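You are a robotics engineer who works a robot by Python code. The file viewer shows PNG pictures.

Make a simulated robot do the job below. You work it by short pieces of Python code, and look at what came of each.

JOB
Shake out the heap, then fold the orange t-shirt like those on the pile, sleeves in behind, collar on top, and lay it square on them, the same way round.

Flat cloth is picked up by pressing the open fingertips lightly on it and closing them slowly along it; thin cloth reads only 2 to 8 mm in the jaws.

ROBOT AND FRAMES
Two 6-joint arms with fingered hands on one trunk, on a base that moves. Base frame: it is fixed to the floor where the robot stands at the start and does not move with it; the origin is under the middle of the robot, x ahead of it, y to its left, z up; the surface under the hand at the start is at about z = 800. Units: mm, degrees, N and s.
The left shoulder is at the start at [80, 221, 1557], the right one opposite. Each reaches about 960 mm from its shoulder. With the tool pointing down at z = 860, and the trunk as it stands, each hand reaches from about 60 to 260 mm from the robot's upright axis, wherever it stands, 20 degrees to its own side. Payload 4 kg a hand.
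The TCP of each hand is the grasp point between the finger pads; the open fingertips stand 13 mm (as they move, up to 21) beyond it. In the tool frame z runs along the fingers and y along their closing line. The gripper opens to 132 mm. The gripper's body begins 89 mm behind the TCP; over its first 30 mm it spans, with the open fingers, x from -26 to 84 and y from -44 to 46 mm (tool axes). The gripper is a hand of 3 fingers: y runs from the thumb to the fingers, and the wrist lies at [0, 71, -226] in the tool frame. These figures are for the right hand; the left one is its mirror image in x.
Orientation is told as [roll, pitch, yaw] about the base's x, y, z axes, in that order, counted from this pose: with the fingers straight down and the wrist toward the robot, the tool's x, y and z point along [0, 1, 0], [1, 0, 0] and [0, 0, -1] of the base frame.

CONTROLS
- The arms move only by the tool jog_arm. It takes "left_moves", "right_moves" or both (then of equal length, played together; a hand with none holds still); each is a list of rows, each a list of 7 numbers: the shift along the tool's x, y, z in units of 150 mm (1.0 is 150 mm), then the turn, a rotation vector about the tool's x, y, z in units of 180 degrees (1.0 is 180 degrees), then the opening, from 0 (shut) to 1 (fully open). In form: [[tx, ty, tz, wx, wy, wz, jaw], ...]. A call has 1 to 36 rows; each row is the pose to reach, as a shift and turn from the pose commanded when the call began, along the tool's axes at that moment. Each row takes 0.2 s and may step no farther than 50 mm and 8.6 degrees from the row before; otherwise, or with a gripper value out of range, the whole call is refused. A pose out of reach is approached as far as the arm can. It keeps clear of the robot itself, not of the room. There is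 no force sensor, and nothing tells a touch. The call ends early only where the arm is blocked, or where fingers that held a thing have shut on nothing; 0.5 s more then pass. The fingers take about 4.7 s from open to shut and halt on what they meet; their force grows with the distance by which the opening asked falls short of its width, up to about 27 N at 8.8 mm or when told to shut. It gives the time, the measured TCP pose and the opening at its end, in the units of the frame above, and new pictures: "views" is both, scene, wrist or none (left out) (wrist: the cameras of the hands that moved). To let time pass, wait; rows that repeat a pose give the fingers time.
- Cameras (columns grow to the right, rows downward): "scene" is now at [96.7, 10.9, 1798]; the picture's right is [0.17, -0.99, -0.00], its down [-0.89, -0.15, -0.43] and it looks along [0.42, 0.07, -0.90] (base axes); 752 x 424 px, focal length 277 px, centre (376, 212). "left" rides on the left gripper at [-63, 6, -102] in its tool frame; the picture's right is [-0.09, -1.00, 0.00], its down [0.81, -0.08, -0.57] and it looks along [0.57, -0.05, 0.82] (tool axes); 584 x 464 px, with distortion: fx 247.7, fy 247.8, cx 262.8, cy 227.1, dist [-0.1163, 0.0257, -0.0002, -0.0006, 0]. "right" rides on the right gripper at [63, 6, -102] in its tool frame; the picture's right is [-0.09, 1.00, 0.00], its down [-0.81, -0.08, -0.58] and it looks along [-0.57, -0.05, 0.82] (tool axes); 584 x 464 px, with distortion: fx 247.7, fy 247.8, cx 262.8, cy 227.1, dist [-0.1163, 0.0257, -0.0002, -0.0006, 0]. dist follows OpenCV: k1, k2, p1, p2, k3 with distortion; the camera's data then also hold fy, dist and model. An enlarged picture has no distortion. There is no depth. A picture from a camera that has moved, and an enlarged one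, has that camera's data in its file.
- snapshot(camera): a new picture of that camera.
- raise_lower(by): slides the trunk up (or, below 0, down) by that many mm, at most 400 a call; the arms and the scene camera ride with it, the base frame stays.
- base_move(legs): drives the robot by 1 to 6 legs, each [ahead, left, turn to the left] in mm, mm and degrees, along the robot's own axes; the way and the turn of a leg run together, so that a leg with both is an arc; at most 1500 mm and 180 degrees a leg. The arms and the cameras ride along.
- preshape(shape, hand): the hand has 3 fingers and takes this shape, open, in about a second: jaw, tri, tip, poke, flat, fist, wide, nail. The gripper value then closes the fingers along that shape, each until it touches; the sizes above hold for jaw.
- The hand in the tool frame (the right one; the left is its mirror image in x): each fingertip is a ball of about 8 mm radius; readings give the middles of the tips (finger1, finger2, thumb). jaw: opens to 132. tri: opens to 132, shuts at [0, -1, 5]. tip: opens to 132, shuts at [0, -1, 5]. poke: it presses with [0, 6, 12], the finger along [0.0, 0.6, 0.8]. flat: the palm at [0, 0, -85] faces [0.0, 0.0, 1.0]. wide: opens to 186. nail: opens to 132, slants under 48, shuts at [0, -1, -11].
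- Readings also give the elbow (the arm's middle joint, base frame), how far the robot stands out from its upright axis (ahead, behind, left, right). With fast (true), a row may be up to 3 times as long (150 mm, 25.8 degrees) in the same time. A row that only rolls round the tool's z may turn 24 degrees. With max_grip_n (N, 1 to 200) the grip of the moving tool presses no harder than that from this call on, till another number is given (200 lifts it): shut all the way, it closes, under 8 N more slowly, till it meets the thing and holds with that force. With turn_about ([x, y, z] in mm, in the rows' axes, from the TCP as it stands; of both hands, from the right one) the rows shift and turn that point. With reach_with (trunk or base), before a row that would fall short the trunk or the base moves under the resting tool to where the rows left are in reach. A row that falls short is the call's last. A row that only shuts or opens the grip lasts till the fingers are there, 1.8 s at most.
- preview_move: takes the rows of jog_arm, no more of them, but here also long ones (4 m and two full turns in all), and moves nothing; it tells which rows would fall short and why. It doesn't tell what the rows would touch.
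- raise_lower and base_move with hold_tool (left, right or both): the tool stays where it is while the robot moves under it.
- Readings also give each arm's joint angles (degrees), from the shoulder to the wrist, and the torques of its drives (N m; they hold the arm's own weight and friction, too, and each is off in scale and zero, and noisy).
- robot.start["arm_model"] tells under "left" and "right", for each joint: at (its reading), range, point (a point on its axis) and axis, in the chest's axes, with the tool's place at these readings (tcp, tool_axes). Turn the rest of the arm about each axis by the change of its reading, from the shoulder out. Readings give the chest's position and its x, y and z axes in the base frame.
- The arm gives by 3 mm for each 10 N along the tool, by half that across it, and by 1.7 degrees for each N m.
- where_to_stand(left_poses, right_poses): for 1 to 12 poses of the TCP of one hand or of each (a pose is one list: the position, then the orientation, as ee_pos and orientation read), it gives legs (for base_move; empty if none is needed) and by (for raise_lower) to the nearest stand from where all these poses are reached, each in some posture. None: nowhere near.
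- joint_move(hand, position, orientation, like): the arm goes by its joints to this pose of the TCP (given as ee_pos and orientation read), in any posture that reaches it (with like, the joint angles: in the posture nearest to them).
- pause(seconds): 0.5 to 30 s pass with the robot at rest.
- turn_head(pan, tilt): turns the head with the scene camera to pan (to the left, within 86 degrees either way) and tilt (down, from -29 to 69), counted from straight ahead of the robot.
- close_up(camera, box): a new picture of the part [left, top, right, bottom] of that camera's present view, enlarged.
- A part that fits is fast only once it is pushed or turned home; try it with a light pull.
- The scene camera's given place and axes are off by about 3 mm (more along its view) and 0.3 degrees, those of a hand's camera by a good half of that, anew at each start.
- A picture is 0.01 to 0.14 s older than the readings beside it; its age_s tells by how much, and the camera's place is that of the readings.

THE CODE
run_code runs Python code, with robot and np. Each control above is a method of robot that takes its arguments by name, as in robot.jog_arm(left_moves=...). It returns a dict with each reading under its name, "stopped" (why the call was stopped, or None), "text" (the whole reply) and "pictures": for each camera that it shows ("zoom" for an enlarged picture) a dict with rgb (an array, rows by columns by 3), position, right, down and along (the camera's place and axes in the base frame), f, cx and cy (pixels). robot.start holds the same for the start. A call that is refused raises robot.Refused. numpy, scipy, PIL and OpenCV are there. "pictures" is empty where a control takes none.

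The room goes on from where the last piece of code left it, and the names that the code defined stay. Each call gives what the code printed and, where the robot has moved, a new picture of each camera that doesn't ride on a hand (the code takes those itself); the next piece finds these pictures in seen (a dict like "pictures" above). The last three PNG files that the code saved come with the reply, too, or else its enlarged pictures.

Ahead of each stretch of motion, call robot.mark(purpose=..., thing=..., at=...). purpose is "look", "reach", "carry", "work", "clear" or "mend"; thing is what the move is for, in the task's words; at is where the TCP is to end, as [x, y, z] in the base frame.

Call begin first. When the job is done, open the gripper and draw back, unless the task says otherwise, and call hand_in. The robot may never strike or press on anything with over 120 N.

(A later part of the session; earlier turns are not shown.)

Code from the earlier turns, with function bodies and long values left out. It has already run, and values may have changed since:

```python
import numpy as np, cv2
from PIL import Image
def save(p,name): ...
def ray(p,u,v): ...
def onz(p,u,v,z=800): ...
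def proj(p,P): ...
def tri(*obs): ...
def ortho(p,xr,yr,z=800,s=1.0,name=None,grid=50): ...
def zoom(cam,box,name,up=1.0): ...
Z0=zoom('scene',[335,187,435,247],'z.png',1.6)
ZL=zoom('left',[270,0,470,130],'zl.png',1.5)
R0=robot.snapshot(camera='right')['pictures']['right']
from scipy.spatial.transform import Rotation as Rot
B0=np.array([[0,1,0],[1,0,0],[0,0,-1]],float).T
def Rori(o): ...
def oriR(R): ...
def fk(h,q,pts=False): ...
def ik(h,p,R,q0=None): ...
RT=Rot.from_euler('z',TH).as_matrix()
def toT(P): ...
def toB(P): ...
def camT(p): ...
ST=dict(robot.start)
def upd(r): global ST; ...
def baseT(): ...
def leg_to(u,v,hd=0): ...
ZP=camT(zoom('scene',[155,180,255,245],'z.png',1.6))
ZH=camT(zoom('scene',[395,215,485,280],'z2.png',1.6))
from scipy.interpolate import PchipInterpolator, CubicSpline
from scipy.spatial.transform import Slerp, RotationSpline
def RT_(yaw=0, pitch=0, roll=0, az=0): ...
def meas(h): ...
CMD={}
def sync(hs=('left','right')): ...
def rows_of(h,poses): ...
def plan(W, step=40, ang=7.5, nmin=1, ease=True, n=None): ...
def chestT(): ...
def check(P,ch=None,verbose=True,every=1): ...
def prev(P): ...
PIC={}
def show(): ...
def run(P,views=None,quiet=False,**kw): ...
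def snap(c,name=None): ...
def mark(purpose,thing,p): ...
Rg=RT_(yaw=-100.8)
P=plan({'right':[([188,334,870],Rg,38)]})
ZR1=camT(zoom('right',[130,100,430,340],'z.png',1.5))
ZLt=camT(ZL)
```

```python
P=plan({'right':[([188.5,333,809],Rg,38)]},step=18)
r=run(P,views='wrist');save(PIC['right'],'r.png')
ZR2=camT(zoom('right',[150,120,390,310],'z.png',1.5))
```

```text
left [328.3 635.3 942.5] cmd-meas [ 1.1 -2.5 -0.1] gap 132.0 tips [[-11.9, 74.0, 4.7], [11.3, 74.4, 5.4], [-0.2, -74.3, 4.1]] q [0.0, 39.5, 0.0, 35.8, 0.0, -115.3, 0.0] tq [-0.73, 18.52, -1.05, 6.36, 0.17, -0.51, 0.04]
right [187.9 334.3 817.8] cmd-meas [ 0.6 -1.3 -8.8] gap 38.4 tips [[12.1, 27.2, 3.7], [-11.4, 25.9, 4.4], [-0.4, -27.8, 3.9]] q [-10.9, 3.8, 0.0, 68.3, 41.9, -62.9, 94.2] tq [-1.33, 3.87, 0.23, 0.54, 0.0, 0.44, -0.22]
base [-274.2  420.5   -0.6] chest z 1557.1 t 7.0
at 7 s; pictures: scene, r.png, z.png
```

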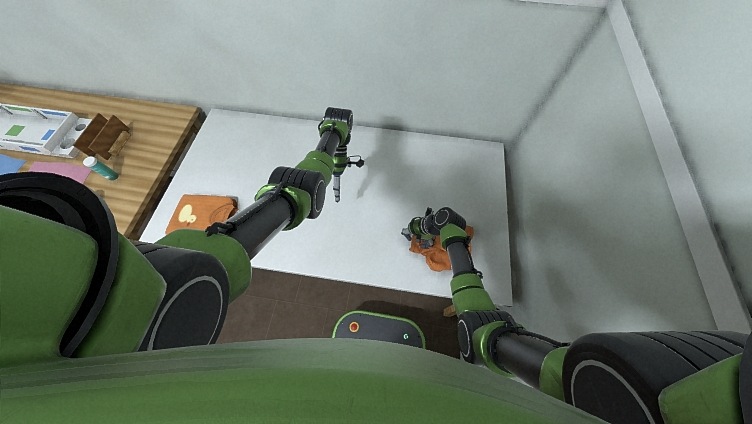

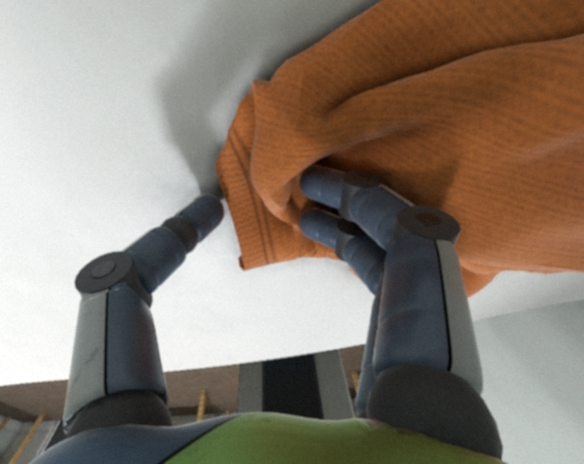

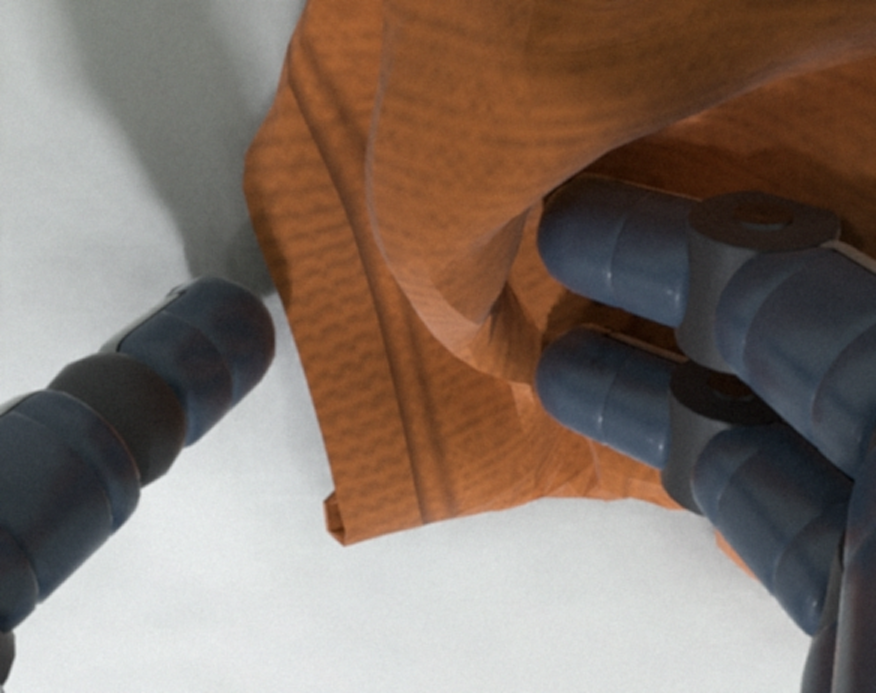

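```python
p=np.array([188.5,333,815.])
P={'right':[(p,Rg,g) for g in (36,32,28,24,20,16,12,8,4,0,0)]}
r=run(P,views='wrist')
ZR2=camT(zoom('right',[150,120,390,310],'z.png',1.5))
```

```text
left [330.1 635.2 941.6] cmd-meas [-0.7 -2.4  0.8] gap 132.0 tips [[-11.9, 74.0, 4.7], [11.3, 74.4, 5.4], [-0.2, -74.3, 4.1]] q [0.0, 39.4, 0.0, 36.2, 0.0, -115.5, 0.0] tq [-0.53, 18.18, -0.71, 6.76, 0.12, -0.63, -0.06]
right [187.4 334.2 817.1] cmd-meas [ 1.1 -1.2 -2.1] gap 11.1 tips [[11.9, 7.2, 2.8], [-12.4, 8.9, 3.1], [0.0, -5.6, -0.6]] q [-10.6, 3.4, 0.0, 68.8, 42.4, -63.3, 93.8] tq [-0.63, 7.93, 0.29, 5.1, 0.5, 0.05, -0.07]
base [-274.1  420.6   -0.5] chest z 1556.7 t 10.6
at 11 s; pictures: scene, z.png
```

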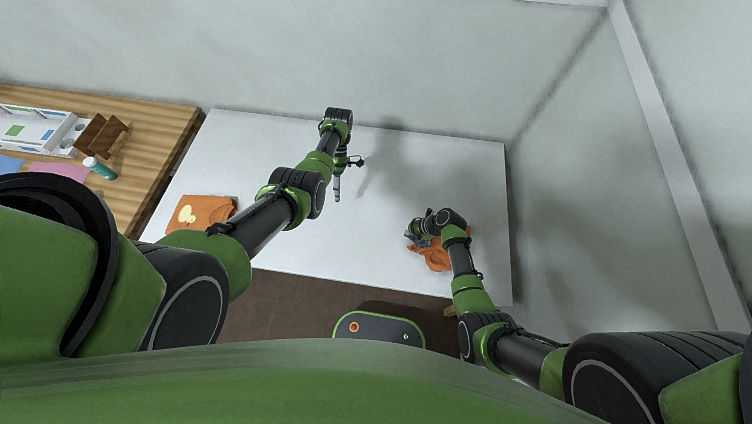

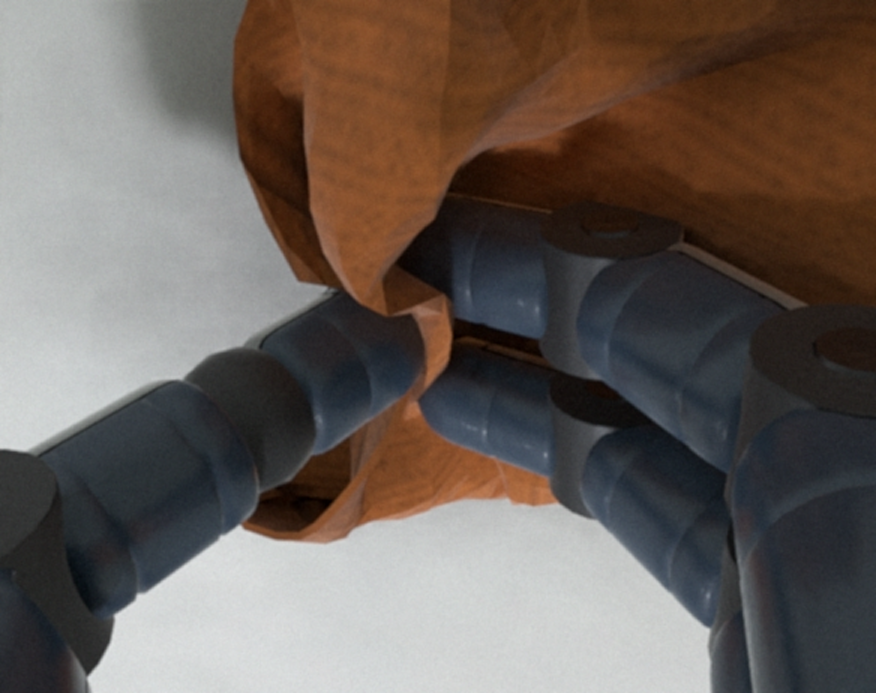

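```python
W={'right':[([192,325,900],RT_(-95,3),0),([230,330,1080],RT_(-55,25),0),([300,350,1290],RT_(0,55),0)]}
P=plan(W,step=38);res=check(P)
if max(l[0] for l in res['right'])<2:
    mark('work','orange t-shirt (lift out of the heap)',[300,350,1290])
    r=run(P,views='both');save(PIC['right'],'r.png');snap('left','l.png')
    ZS=camT(zoom('scene',[330,80,530,260],'z.png',1.8))
```

```text
right 17 errs [0, 0, 0, 0, 0, 0, 0, 0, 0, 0, 14, 28, 40, 48, 53, 56, 56] q_end [-24, 11, 0, 127, -8, -115, 18]
at 11 s; pictures: none, as the robot has not moved
```

```python
c,Rc=chestT()
for z in (1100,1200,1290):
  for u in (300,380,450):
    print(z,u,[ (pt,round(ik('right',Rc.T@(np.array([u,350,z])-c),Rc.T@RT_(0,pt))[0][5])) for pt in (30,45,60,75,90)])
W={'right':[([192,325,900],RT_(-95,5),0),([260,330,1080],RT_(-55,38),0),([370,350,1290],RT_(0,72),0)]}
P=plan(W,step=38);res=check(P);print([l[1][5] for l in res['right']])
```

```text
1100 300 [(30, -115), (45, -112), (60, -93), (75, -73), (90, -52)]
1100 380 [(30, -115), (45, -107), (60, -91), (75, -71), (90, -49)]
1100 450 [(30, -112), (45, -101), (60, -86), (75, -67), (90, -46)]
1200 300 [(30, -115), (45, -115), (60, -110), (75, -89), (90, -67)]
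1200 380 [(30, -115), (45, -115), (60, -106), (75, -87), (90, -65)]
1200 450 [(30, -115), (45, -115), (60, -101), (75, -83), (90, -61)]
1290 300 [(30, -115), (45, -115), (60, -115), (75, -105), (90, -82)]
1290 380 [(30, -115), (45, -115), (60, -115), (75, -101), (90, -79)]
1290 450 [(30, -115), (45, -115), (60, -113), (75, -96), (90, -75)]
right 18 errs [0, 0, 0, 0, 0, 0, 0, 0, 0, 0, 0, 0, 0, 0, 0, 0, 0, 0] q_end [-23, 16, 0, 120, -12, -106, 16]
[-66, -71, -76, -79, -83, -86, -88, -91, -93, -97, -100, -102, -105, -106, -107, -107, -106, -106]
at 11 s; pictures: none, as the robot has not moved
```

```python
mark('work','orange t-shirt (lift out of the heap)',[370,350,1290])
r=run(P,views='both');save(PIC['right'],'r.png');snap('left','l.png')
ZS=camT(zoom('scene',[330,60,550,260],'z.png',1.8))
```

```text
left [330.3 635.5 941.3] cmd-meas [-0.9 -2.6  1.1] gap 132.0 tips [[-11.9, 74.0, 4.7], [11.3, 74.4, 5.4], [-0.2, -74.3, 4.1]] q [0.0, 39.2, 0.0, 36.5, 0.0, -115.7, 0.0] tq [-0.59, 18.46, -0.75, 6.42, 0.17, -0.58, 0.0]
right [ 369.2  351.6 1291. ] cmd-meas [ 0.8 -1.6 -1. ] gap 9.6 tips [[11.9, 7.2, 2.8], [-12.7, 8.3, 2.6], [-0.5, -5.9, 0.0]] q [-23.2, 15.4, 0.0, 121.4, -12.5, -106.2, 15.7] tq [-0.8, 12.37, -0.4, 6.0, -0.3, 0.92, 0.03]
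base [-274.1  420.6   -0.5] chest z 1556.7 t 15.1
at 16 s; pictures: scene, r.png, l.png, z.png
```

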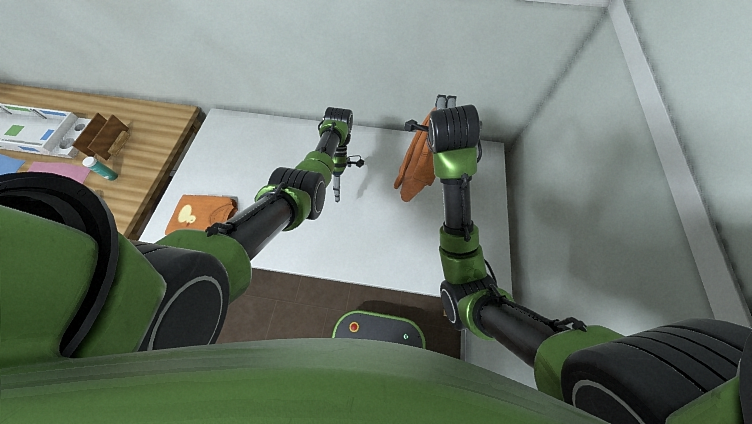

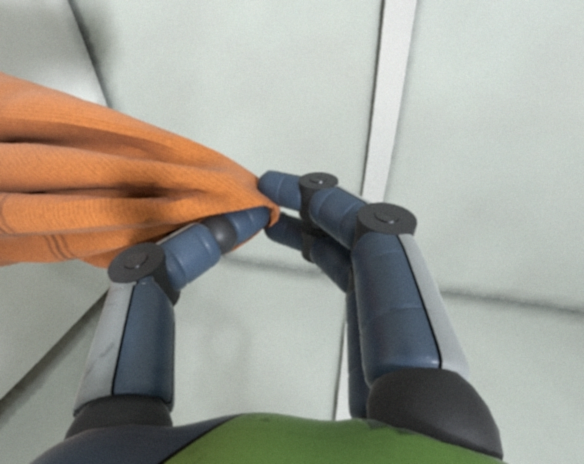

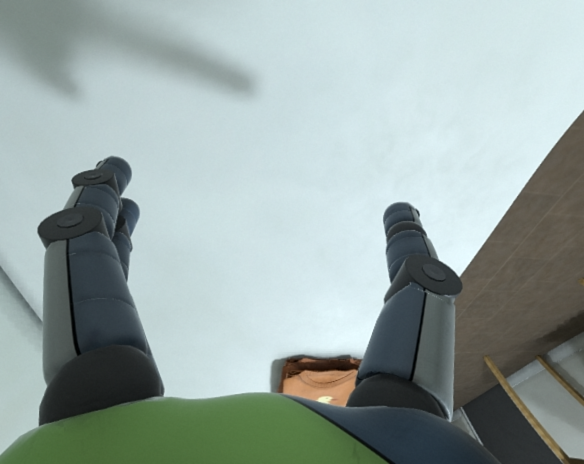

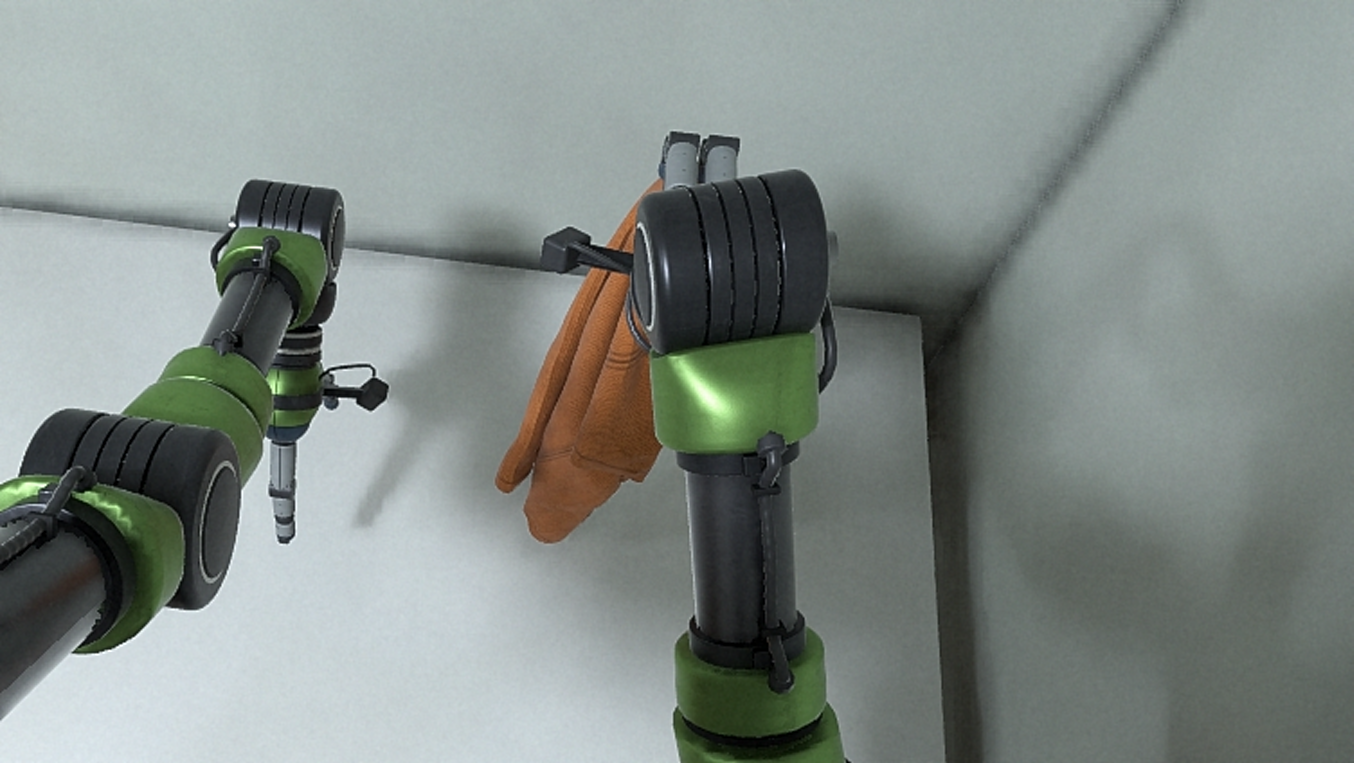

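```python
ZS=camT(zoom('scene',[385,110,455,210],'z.png',2.2))
ZR3=camT(zoom('right',[0,50,300,300],'zr.png',1.7))
ZP2=camT(zoom('left',[260,335,380,415],'zl.png',1.5))
```

```text
at 19 s; pictures: z.png, zr.png, zl.png
```

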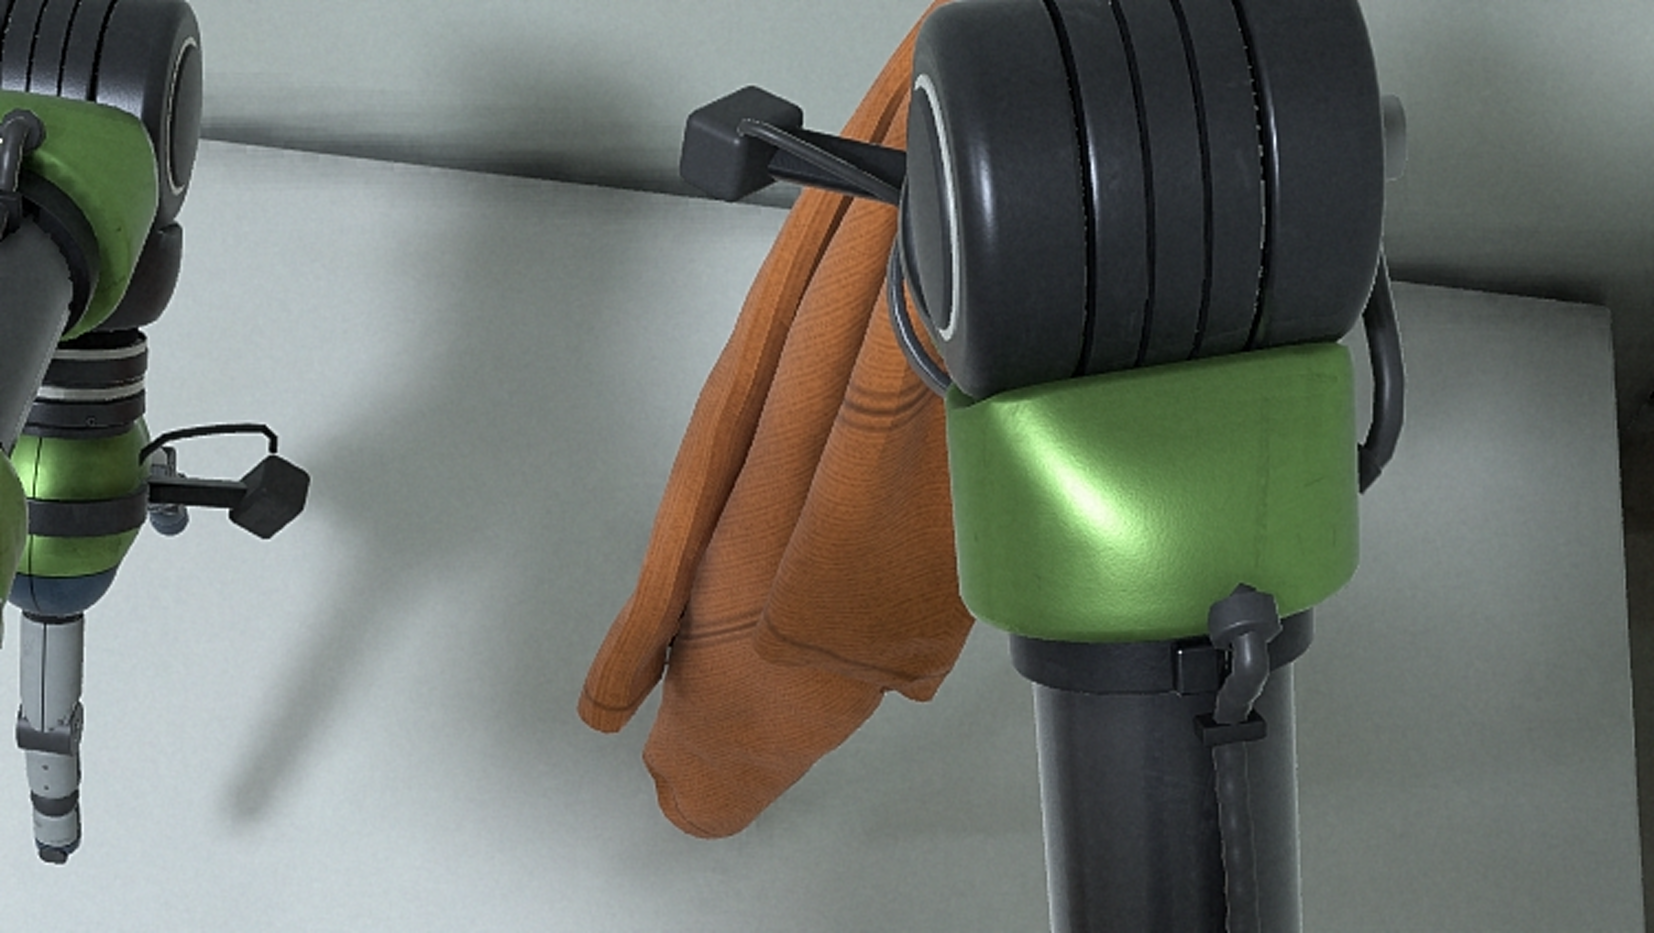

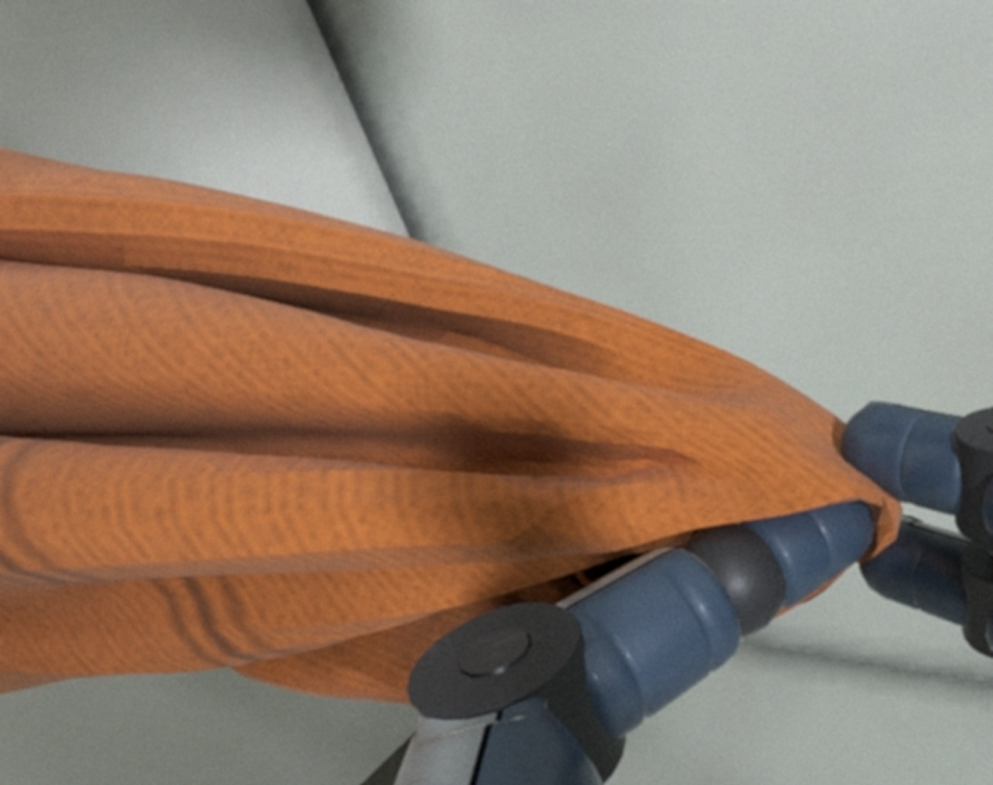

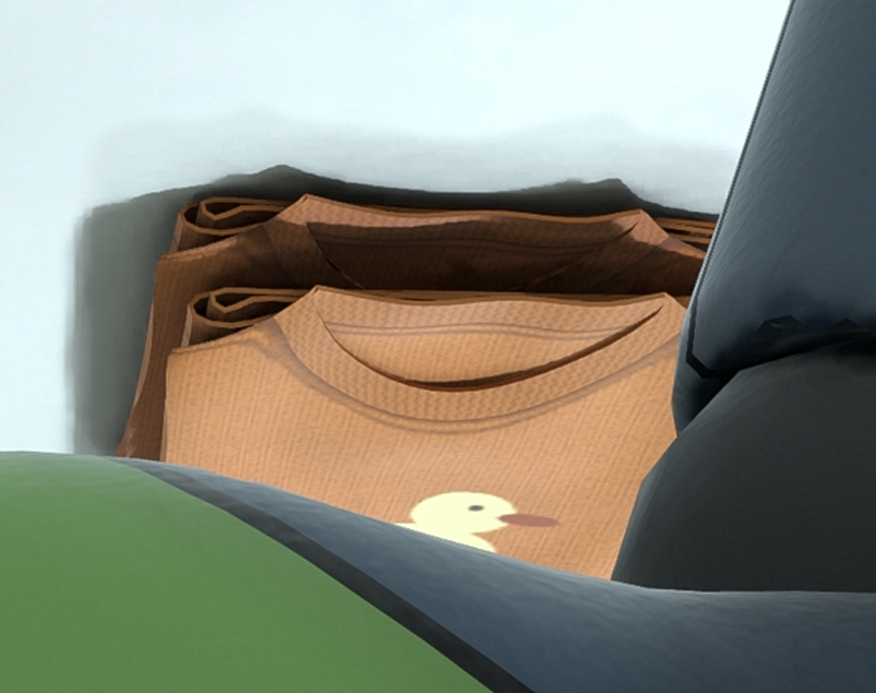

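```python
a=R0['rgb'][20:200,0:140].astype(float);a=255*(a/255)**.55
Image.fromarray(cv2.resize(a.astype(np.uint8),None,fx=5,fy=5,interpolation=cv2.INTER_CUBIC)).save('a.png')
for uv in [(331,620),(386,610),(507,592),(563,582)]:
    o,d=ray(ZR1,uv[0]/1.5,uv[1]/1.5);o=o-np.array([-274.1,420.6,0]);print(uv,o.round(),d.round(3),[(x,round(o[1]+d[1]/d[0]*(x-o[0]))) for x in (150,100,50,0,-50,-100)])
print(tri((ZP,901/1.6,287/1.6),(ZP2,316/1.5,287/1.5)))
print(tri((ZP,947/1.6,311/1.6),(ZP2,305/1.5,195/1.5)))
print(tri((ZP,462/1.6,419/1.6),(ZP2,476/1.5,508/1.5)))
```

```text
(331, 620) [ 523. -103.  973.] [-0.776  0.302 -0.554] [(150, 42), (100, 62), (50, 81), (0, 101), (-50, 120), (-100, 139)]
(386, 610) [ 523. -103.  973.] [-0.792  0.226 -0.567] [(150, 3), (100, 18), (50, 32), (0, 46), (-50, 60), (-100, 75)]
(507, 592) [ 523. -103.  973.] [-0.815  0.054 -0.578] [(150, -78), (100, -75), (50, -71), (0, -68), (-50, -65), (-100, -61)]
(563, 582) [ 523. -103.  973.] [-0.815 -0.025 -0.579] [(150, -114), (100, -116), (50, -117), (0, -119), (-50, -120), (-100, -122)]
(array([ 212.59674979, 1056.32299599,  825.24214535]), [array([-1.3, -3.3]), array([ 3.5, -3.8])])
(array([ 213.96314857, 1048.9045158 ,  803.79734059]), [array([-1.3, -3. ]), array([ 3.2, -3.5])])
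(array([ 134.96037537, 1192.66029957,  830.14907878]), [array([-1.6, -3.8]), array([ 3.3, -3.8])])
at 19 s; pictures: a.png
```

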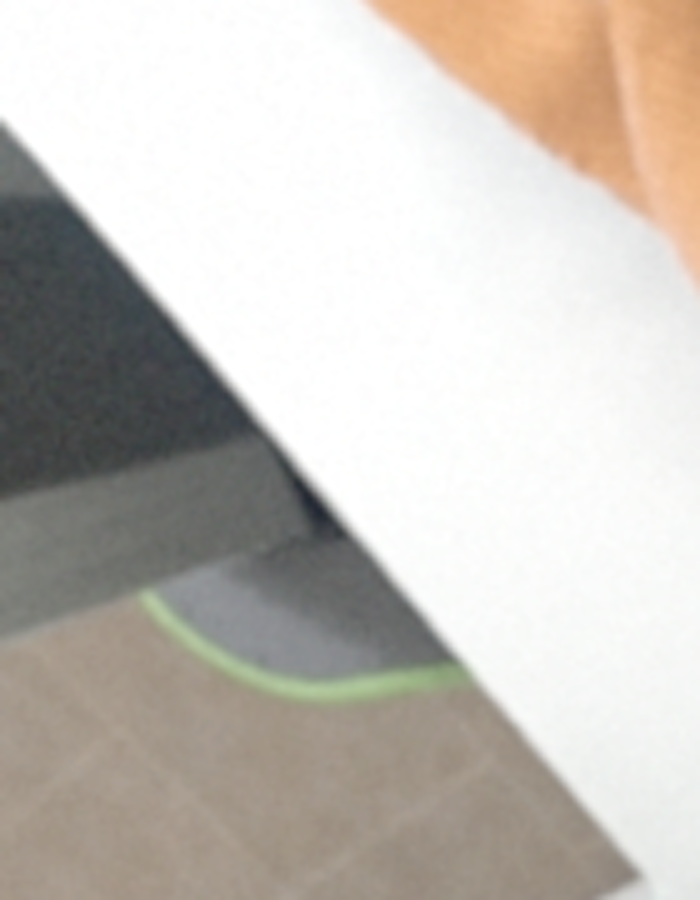

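```python
def ch_at(u,v,hd,z):
    R=Rot.from_euler('z',hd,degrees=True).as_matrix();return np.array([u,v,z])+R@[3,2,0],R
def feas(h,p,R,ch,pts=False):
    c,Rc=ch;q,e=ik(h,Rc.T@(np.array(p,float)-c),Rc.T@R)
    if pts: return q,e,[Rc@x+c for x in fk(h,q,True)[2]]
    return q,e
def rng(h,p,ch,f,ps=range(0,91,10)):
    ok=[a for a in ps if feas(h,p,f(a),ch)[1]<1]
    return (ok[0],ok[-1]) if ok else None
for cz in (1557,1480,1420):
    ch=ch_at(-200,850,-45,cz);print('cz',cz)
    print(' A',[rng('right',p,ch,lambda a:RT_(-45,a,az=-45)) for p in ([170,480,1240],[180,470,1130],[330,280,835])])
    print(' Bgrasp',[rng(h,p,ch,lambda a:RT_(-45,a,az=-45),range(0,50,5)) for h,p in (('right',[200,380,815]),('left',[270,440,815]))])
    for az in (-70,-90):
        print(' lay',az,[[rng(h,[u,v,z],ch,lambda a:RT_(az,a,az=az)) for v,z in ((260,1260),(460,1020),(670,815))] for h,u in (('left',440),('right',60))])
```

```text
cz 1557
 A [(70, 90), (50, 90), None]
 Bgrasp [(35, 45), (40, 45)]
 lay -70 [[(50, 90), (20, 90), (20, 70)], [(70, 90), (30, 90), (0, 70)]]
 lay -90 [[(50, 90), (20, 90), (20, 60)], [(70, 90), (30, 90), (0, 60)]]
cz 1480
 A [(80, 90), (60, 90), None]
 Bgrasp [(15, 45), (20, 45)]
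 lay -70 [[(50, 90), (10, 90), (0, 90)], [(80, 90), (50, 90), (0, 90)]]
 lay -90 [[(50, 90), (10, 90), (0, 80)], [(80, 90), (50, 90), (0, 80)]]
cz 1420
 A [(90, 90), (70, 90), (50, 80)]
 Bgrasp [(5, 45), (10, 45)]
 lay -70 [[(50, 90), (40, 90), (0, 90)], [(90, 90), (60, 90), (0, 90)]]
 lay -90 [[(50, 90), (40, 90), (0, 90)], [(90, 90), (70, 90), (0, 90)]]
at 19 s; pictures: none, as the robot has not moved
```

```python
W={'right':[([215,385,1275],RT_(0,80),0)],'left':[([270,640,1040],RT_(0,30),70)]}
P=plan(W,step=32);res=check(P)
ch=ch_at(-274,420.5,-.5,1480)
for p,a in (([215,385,1198],80),([280,365,1030],58),([445,320,838],42)): print(feas('right',p,RT_(0,a),ch))
print(feas('left',[270,640,963],RT_(0,30),ch))
if max(l[0] for h in res for l in res[h])<2:
    mark('carry','orange t-shirt (lay out, sleeves up)',[445,320,838])
    run(P,quiet=True)
    upd(robot.raise_lower(by=-77));sync();show()
    ZS=camT(zoom('scene',[320,80,520,280],'z.png',1.8))
```

```text
right 6 errs [0, 0, 0, 0, 0, 0] q_end [-43, -6, 0, 139, -26, -100, 30]
left 6 errs [13, 32, 38, 34, 26, 20] q_end [0, 4, 0, 104, 0, -115, 0]
(array([-42.78677261,  -6.3779823 ,   0.        , 138.7799367 ,
       -25.9182539 , -99.69944393,  30.25671722]), np.float64(2.0355379198878215e-13))
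(array([-27.44337326,  -0.48877942,   0.        , 114.29757651,
        -8.0493703 , -97.76456307,  24.72743952]), np.float64(1.3563360572852547e-12))
(array([-12.8922942 ,  34.24575467,   0.        ,  37.97301794,
        -0.42519232, -70.46021651,  12.53181702]), np.float64(3.2143281786183136e-12))
(array([ 1.83236254e-01,  4.17713409e+00,  0.00000000e+00,  1.03526361e+02,
        7.90309403e-02, -1.15000000e+02,  3.38667730e-01]), np.float64(19.63179744986541))
at 19 s; pictures: none, as the robot has not moved
```

```python
W={'right':[([215,385,1275],RT_(0,80),0)],'left':[([320,640,1030],RT_(0,40),70)]}
P=plan(W,step=32);res=check(P)
if max(l[0] for h in res for l in res[h][2:])<3:
    mark('carry','orange t-shirt (lay out, sleeves up)',[445,320,838])
    run(P,quiet=True)
    upd(robot.raise_lower(by=-77));sync();show()
    ZS=camT(zoom('scene',[320,80,520,280],'z.png',1.8))
```

```text
right 7 errs [0, 0, 0, 0, 0, 0, 0] q_end [-43, -6, 0, 139, -26, -100, 30]
left 7 errs [7, 17, 15, 5, 0, 0, 0] q_end [0, 7, 0, 100, 0, -106, 0]
at 19 s; pictures: none, as the robot has not moved
```

```python
W={'right':[([290,368,1283],RT_(0,76),0),([215,385,1275],RT_(0,80),0)],'left':[([335,638,965],RT_(0,20),100),([320,640,1030],RT_(0,40),70)]}
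P=plan(W,step=32);res=check(P)
if max(l[0] for h in res for l in res[h][1:])<3:
    mark('carry','orange t-shirt (lay out, sleeves up)',[445,320,838])
    run(P,quiet=True)
    upd(robot.raise_lower(by=-77));sync();show()
    ZS=camT(zoom('scene',[320,80,520,280],'z.png',1.8))
```

```text
right 7 errs [0, 0, 0, 0, 0, 0, 0] q_end [-43, -6, 0, 139, -26, -100, 30]
left 7 errs [1, 2, 0, 0, 0, 0, 0] q_end [0, 7, 0, 100, 0, -106, 0]
!! ['right', 'left'] clock: 20.5
left_ee_pos: [534.2, 482.4, 941.1]
left_orientation: [0.0, -2.8, 20.4]
left_finger_gap: 116.7
left_shape: jaw
left_fingertips: [[-12.3, 65.6, 4.9], [12.2, 65.8, 5.2], [-0.9, -67.9, 4.2]]
left_joint angles: [0.1, 36.3, 0.0, 42.3, 0.0, -115.6, 0.0]
left_joint torques: [-0.45, 17.99, -0.7, 6.49, 0.07, -0.43, 0.05]
left_elbow: [280.0, 387.0, 1277.0]
left hand out of reach, approached as far as the arm can: row 2 (row 2: joint 5 at its end (1 is at the shoulder); short by 7.0 mm and 6.0 degrees)
right_ee_pos: [630.8, 224.2, 1287.6]
right_orientation: [0.5, -73.6, 20.5]
right_finger_gap: 9.6
right_shape: jaw
right_fingertips: [[11.9, 7.2, 2.8], [-12.7, 8.3, 2.6], [-0.5, -5.9, 0.0]]
right_joint angles: [-26.8, 10.2, 0.0, 127.2, -14.7, -105.8, 18.2]
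right_joint torques: [-0.99, 11.11, 0.35, 6.54, -0.26, 0.7, 0.0]
right_elbow: [267.1, -39.0, 1194.0]
left joints allow a turn about the tool's z of: [170.0, -170.0]
right joints allow a turn about the tool's z of: [140.0, -200.0]
trunk travel left (down, up): [-809.0, 31.0]
robot x, y, heading: [44.9, 62.7, 20.6]
stands out: [720.0, 290.0, 290.0, 320.0]
chest position: [49.0, 66.5, 1556.7]
chest axes: [[0.9376, 0.3478, -0.0028], [-0.3478, 0.9376, -0.0004], [0.0025, 0.0013, 1.0]]
head pan, tilt: [9.6, 64.6]
left [333.8 636.7 864.7] cmd-meas [0. 0. 0.] gap 117.0 tips [[-12.3, 65.6, 4.9], [12.2, 65.8, 5.2], [-0.9, -67.9, 4.2]] q [0.1, 36.1, 0.0, 42.9, -0.1, -115.9, -0.1] tq [-0.39, 18.07, -0.8, 6.35, 0.09, -0.44, 0.03]
right [ 330.7  360.5 1211.5] cmd-meas [0. 0. 0.] gap 9.6 tips [[11.9, 7.2, 2.8], [-12.7, 8.3, 2.6], [-0.5, -5.9, 0.0]] q [-26.8, 10.3, 0.0, 127.3, -14.7, -106.0, 18.2] tq [-0.32, 10.69, 0.64, 6.02, -0.22, 0.81, -0.04]
base [-274.1  420.6   -0.5] chest z 1479.2 t 22.1
at 22 s; pictures: scene, z.png
```

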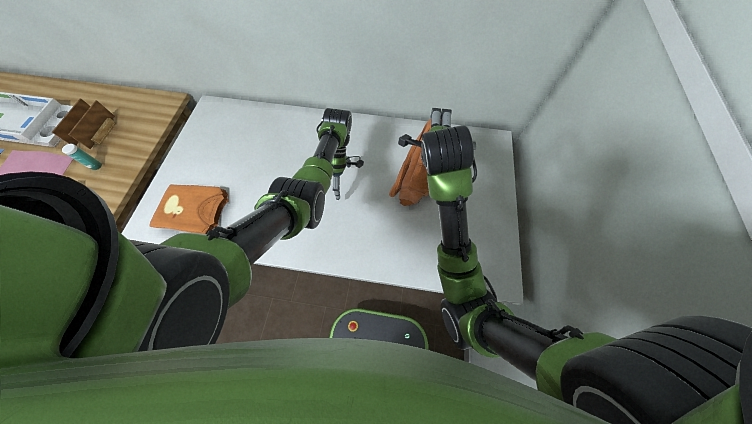

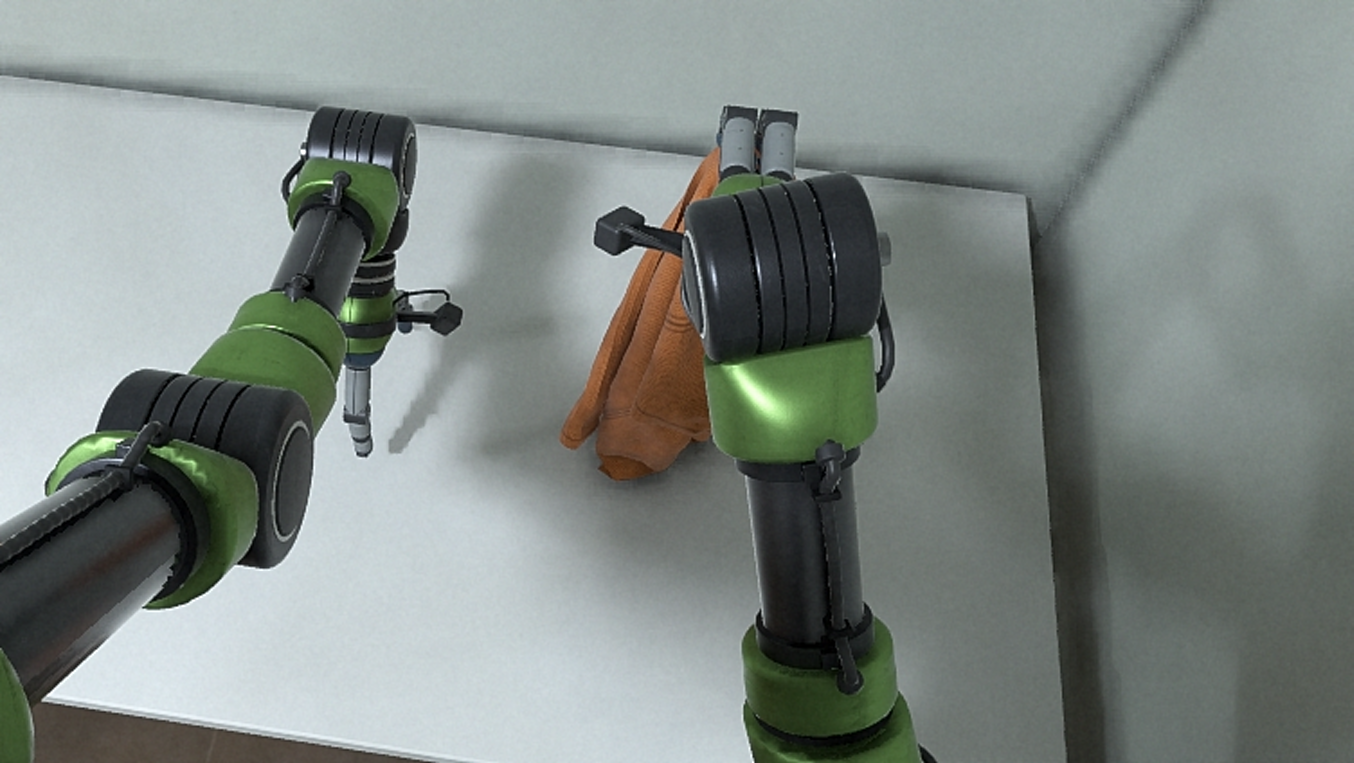

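```python
ZP3=camT(zoom('scene',[140,172,240,242],None))
ortho(ZP3,(30,300),(1010,1330),z=827,s=3,name='pile.png',grid=20)
def ok(P):
    n=len(next(iter(P.values())));k=max(1,int(np.ceil(n/36)))
    t=robot.preview_move(**{h+'_moves':rows_of(h,P[h][::-1][::k][::-1]) for h in P})['text']
    good='every row is in reach' in t and 'short' not in t
    if not good: print(t)
    return good
_run=run
def go(P,views=None,quiet=False,**kw):
    if not ok(P): raise RuntimeError('not in reach')
    want={h:P[h][-1][0] for h in P}
    r=_run(P,views,quiet,**kw)
    if r.get('stopped') or any(np.linalg.norm(meas(h)[0]-want[h])>12 for h in P): raise RuntimeError('ended early')
    return r
W={'right':[([225,375,1205],RT_(0,84),0),([228,372,1130],RT_(0,76),0),([310,355,990],RT_(0,57),0),([440,330,838],RT_(0,42),0)]}
P=plan(W,step=34);res=check(P);print([l[1][5] for l in res['right']])
r=go(P,views='both');save(PIC['right'],'r.png')
ZS=camT(zoom('scene',[350,130,510,270],'z.png',1.8))
```

```text
right 19 errs [0, 0, 0, 0, 0, 0, 0, 0, 0, 0, 0, 0, 0, 0, 0, 0, 0, 0, 0] q_end [-14, 33, 0, 41, 0, -72, 14]
[-105, -103, -99, -95, -95, -93, -92, -92, -92, -92, -92, -91, -90, -88, -86, -83, -79, -75, -72]
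left [333.3 636.6 864.2] cmd-meas [0.5 0.1 0.5] gap 117.0 tips [[-12.3, 65.6, 4.9], [12.2, 65.8, 5.2], [-0.9, -67.9, 4.2]] q [0.1, 36.0, 0.0, 42.9, 0.0, -115.9, -0.1] tq [-0.77, 17.47, -0.87, 6.95, 0.17, -0.55, 0.02]
right [442.1 329.  837.8] cmd-meas [-2.1  1.   0.2] gap 9.3 tips [[11.9, 7.2, 2.8], [-12.7, 8.3, 2.6], [-0.5, -5.9, 0.0]] q [-14.3, 32.0, 0.0, 42.7, -0.6, -72.3, 13.7] tq [-0.25, 18.26, 0.17, 6.18, -0.08, 0.36, -0.04]
base [-274.1  420.6   -0.5] chest z 1479.5 t 28.8
at 29 s; pictures: scene, pile.png, r.png, z.png
```

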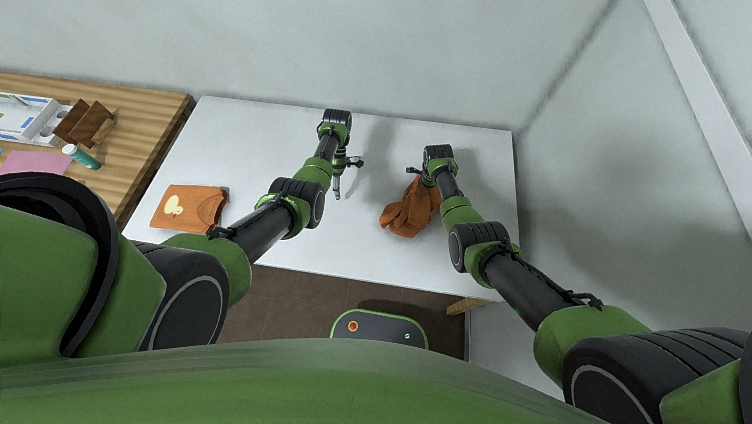

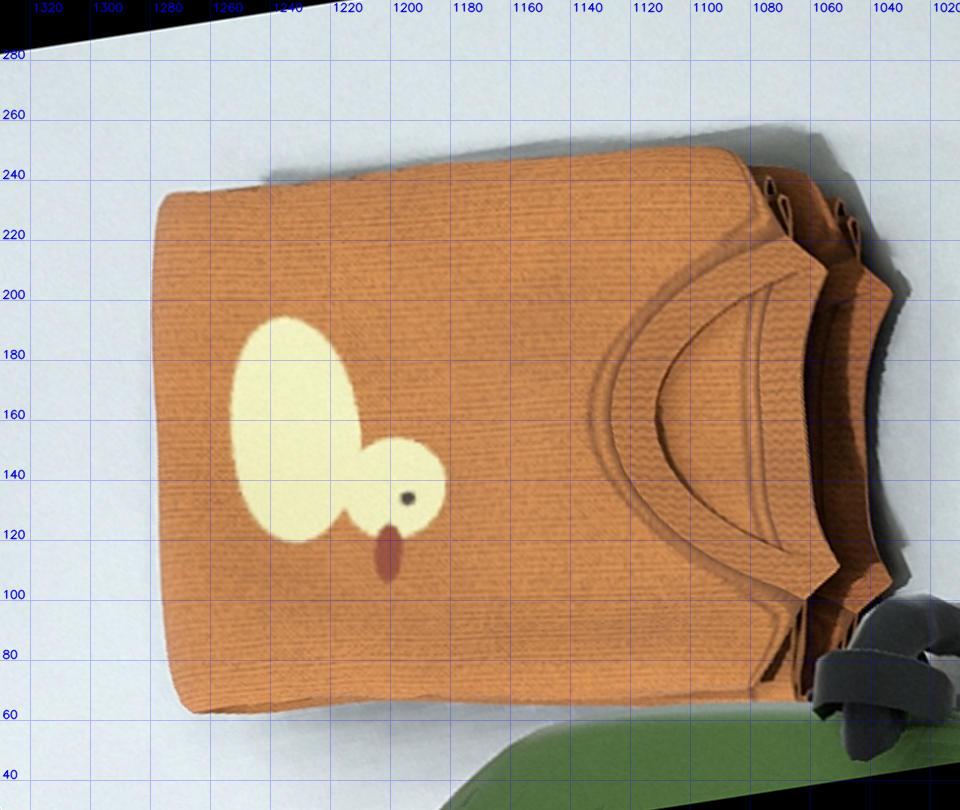

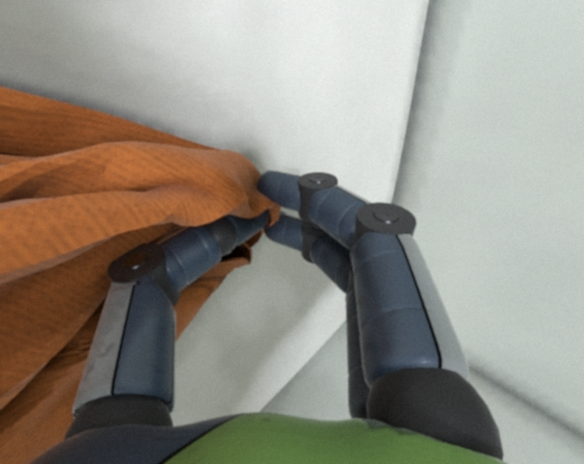

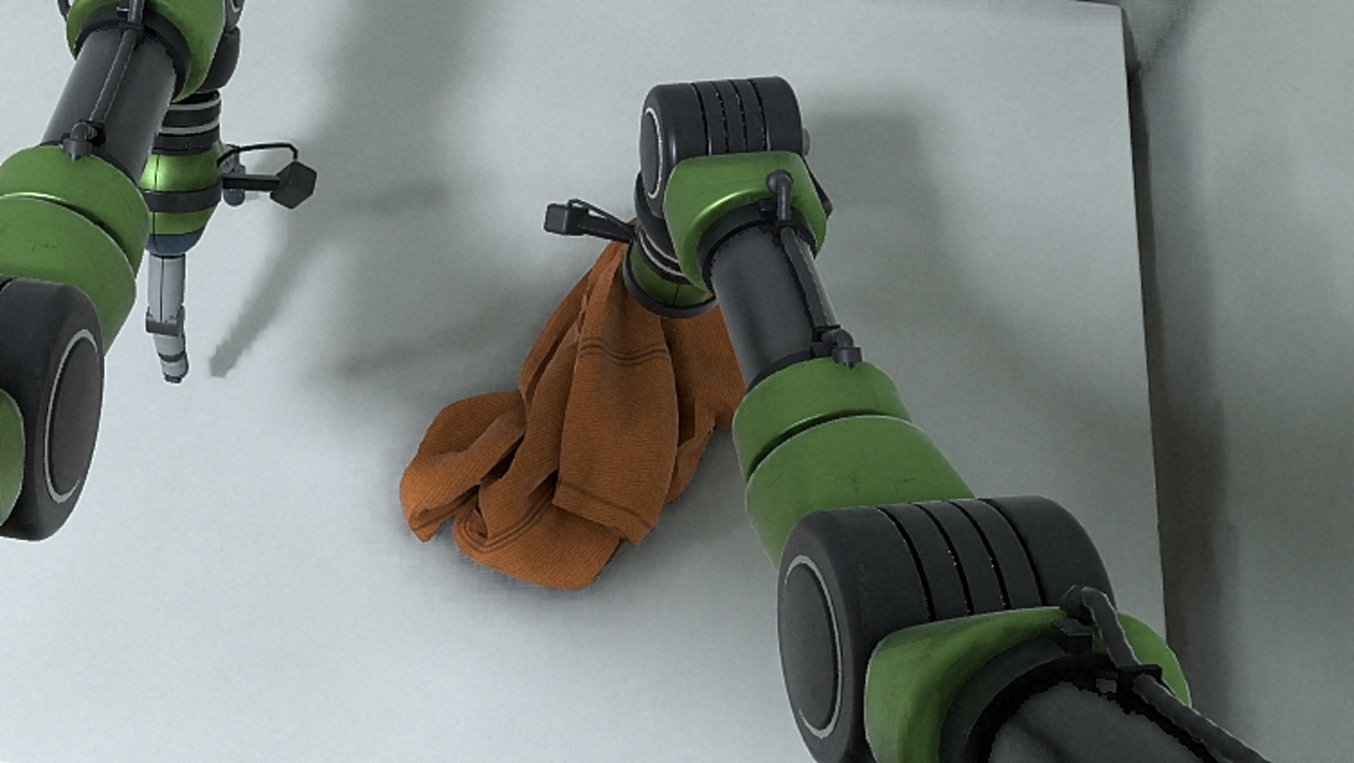

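```python
ZS=camT(zoom('scene',[372,170,452,244],'z.png',2.2))
ZR4=camT(zoom('right',[0,70,300,464],'zr.png',2.0))
ortho(ZS,(140,470),(220,500),z=820,s=3,name='o.png',grid=20)
```

```text
at 29 s; pictures: z.png, zr.png, o.png
```

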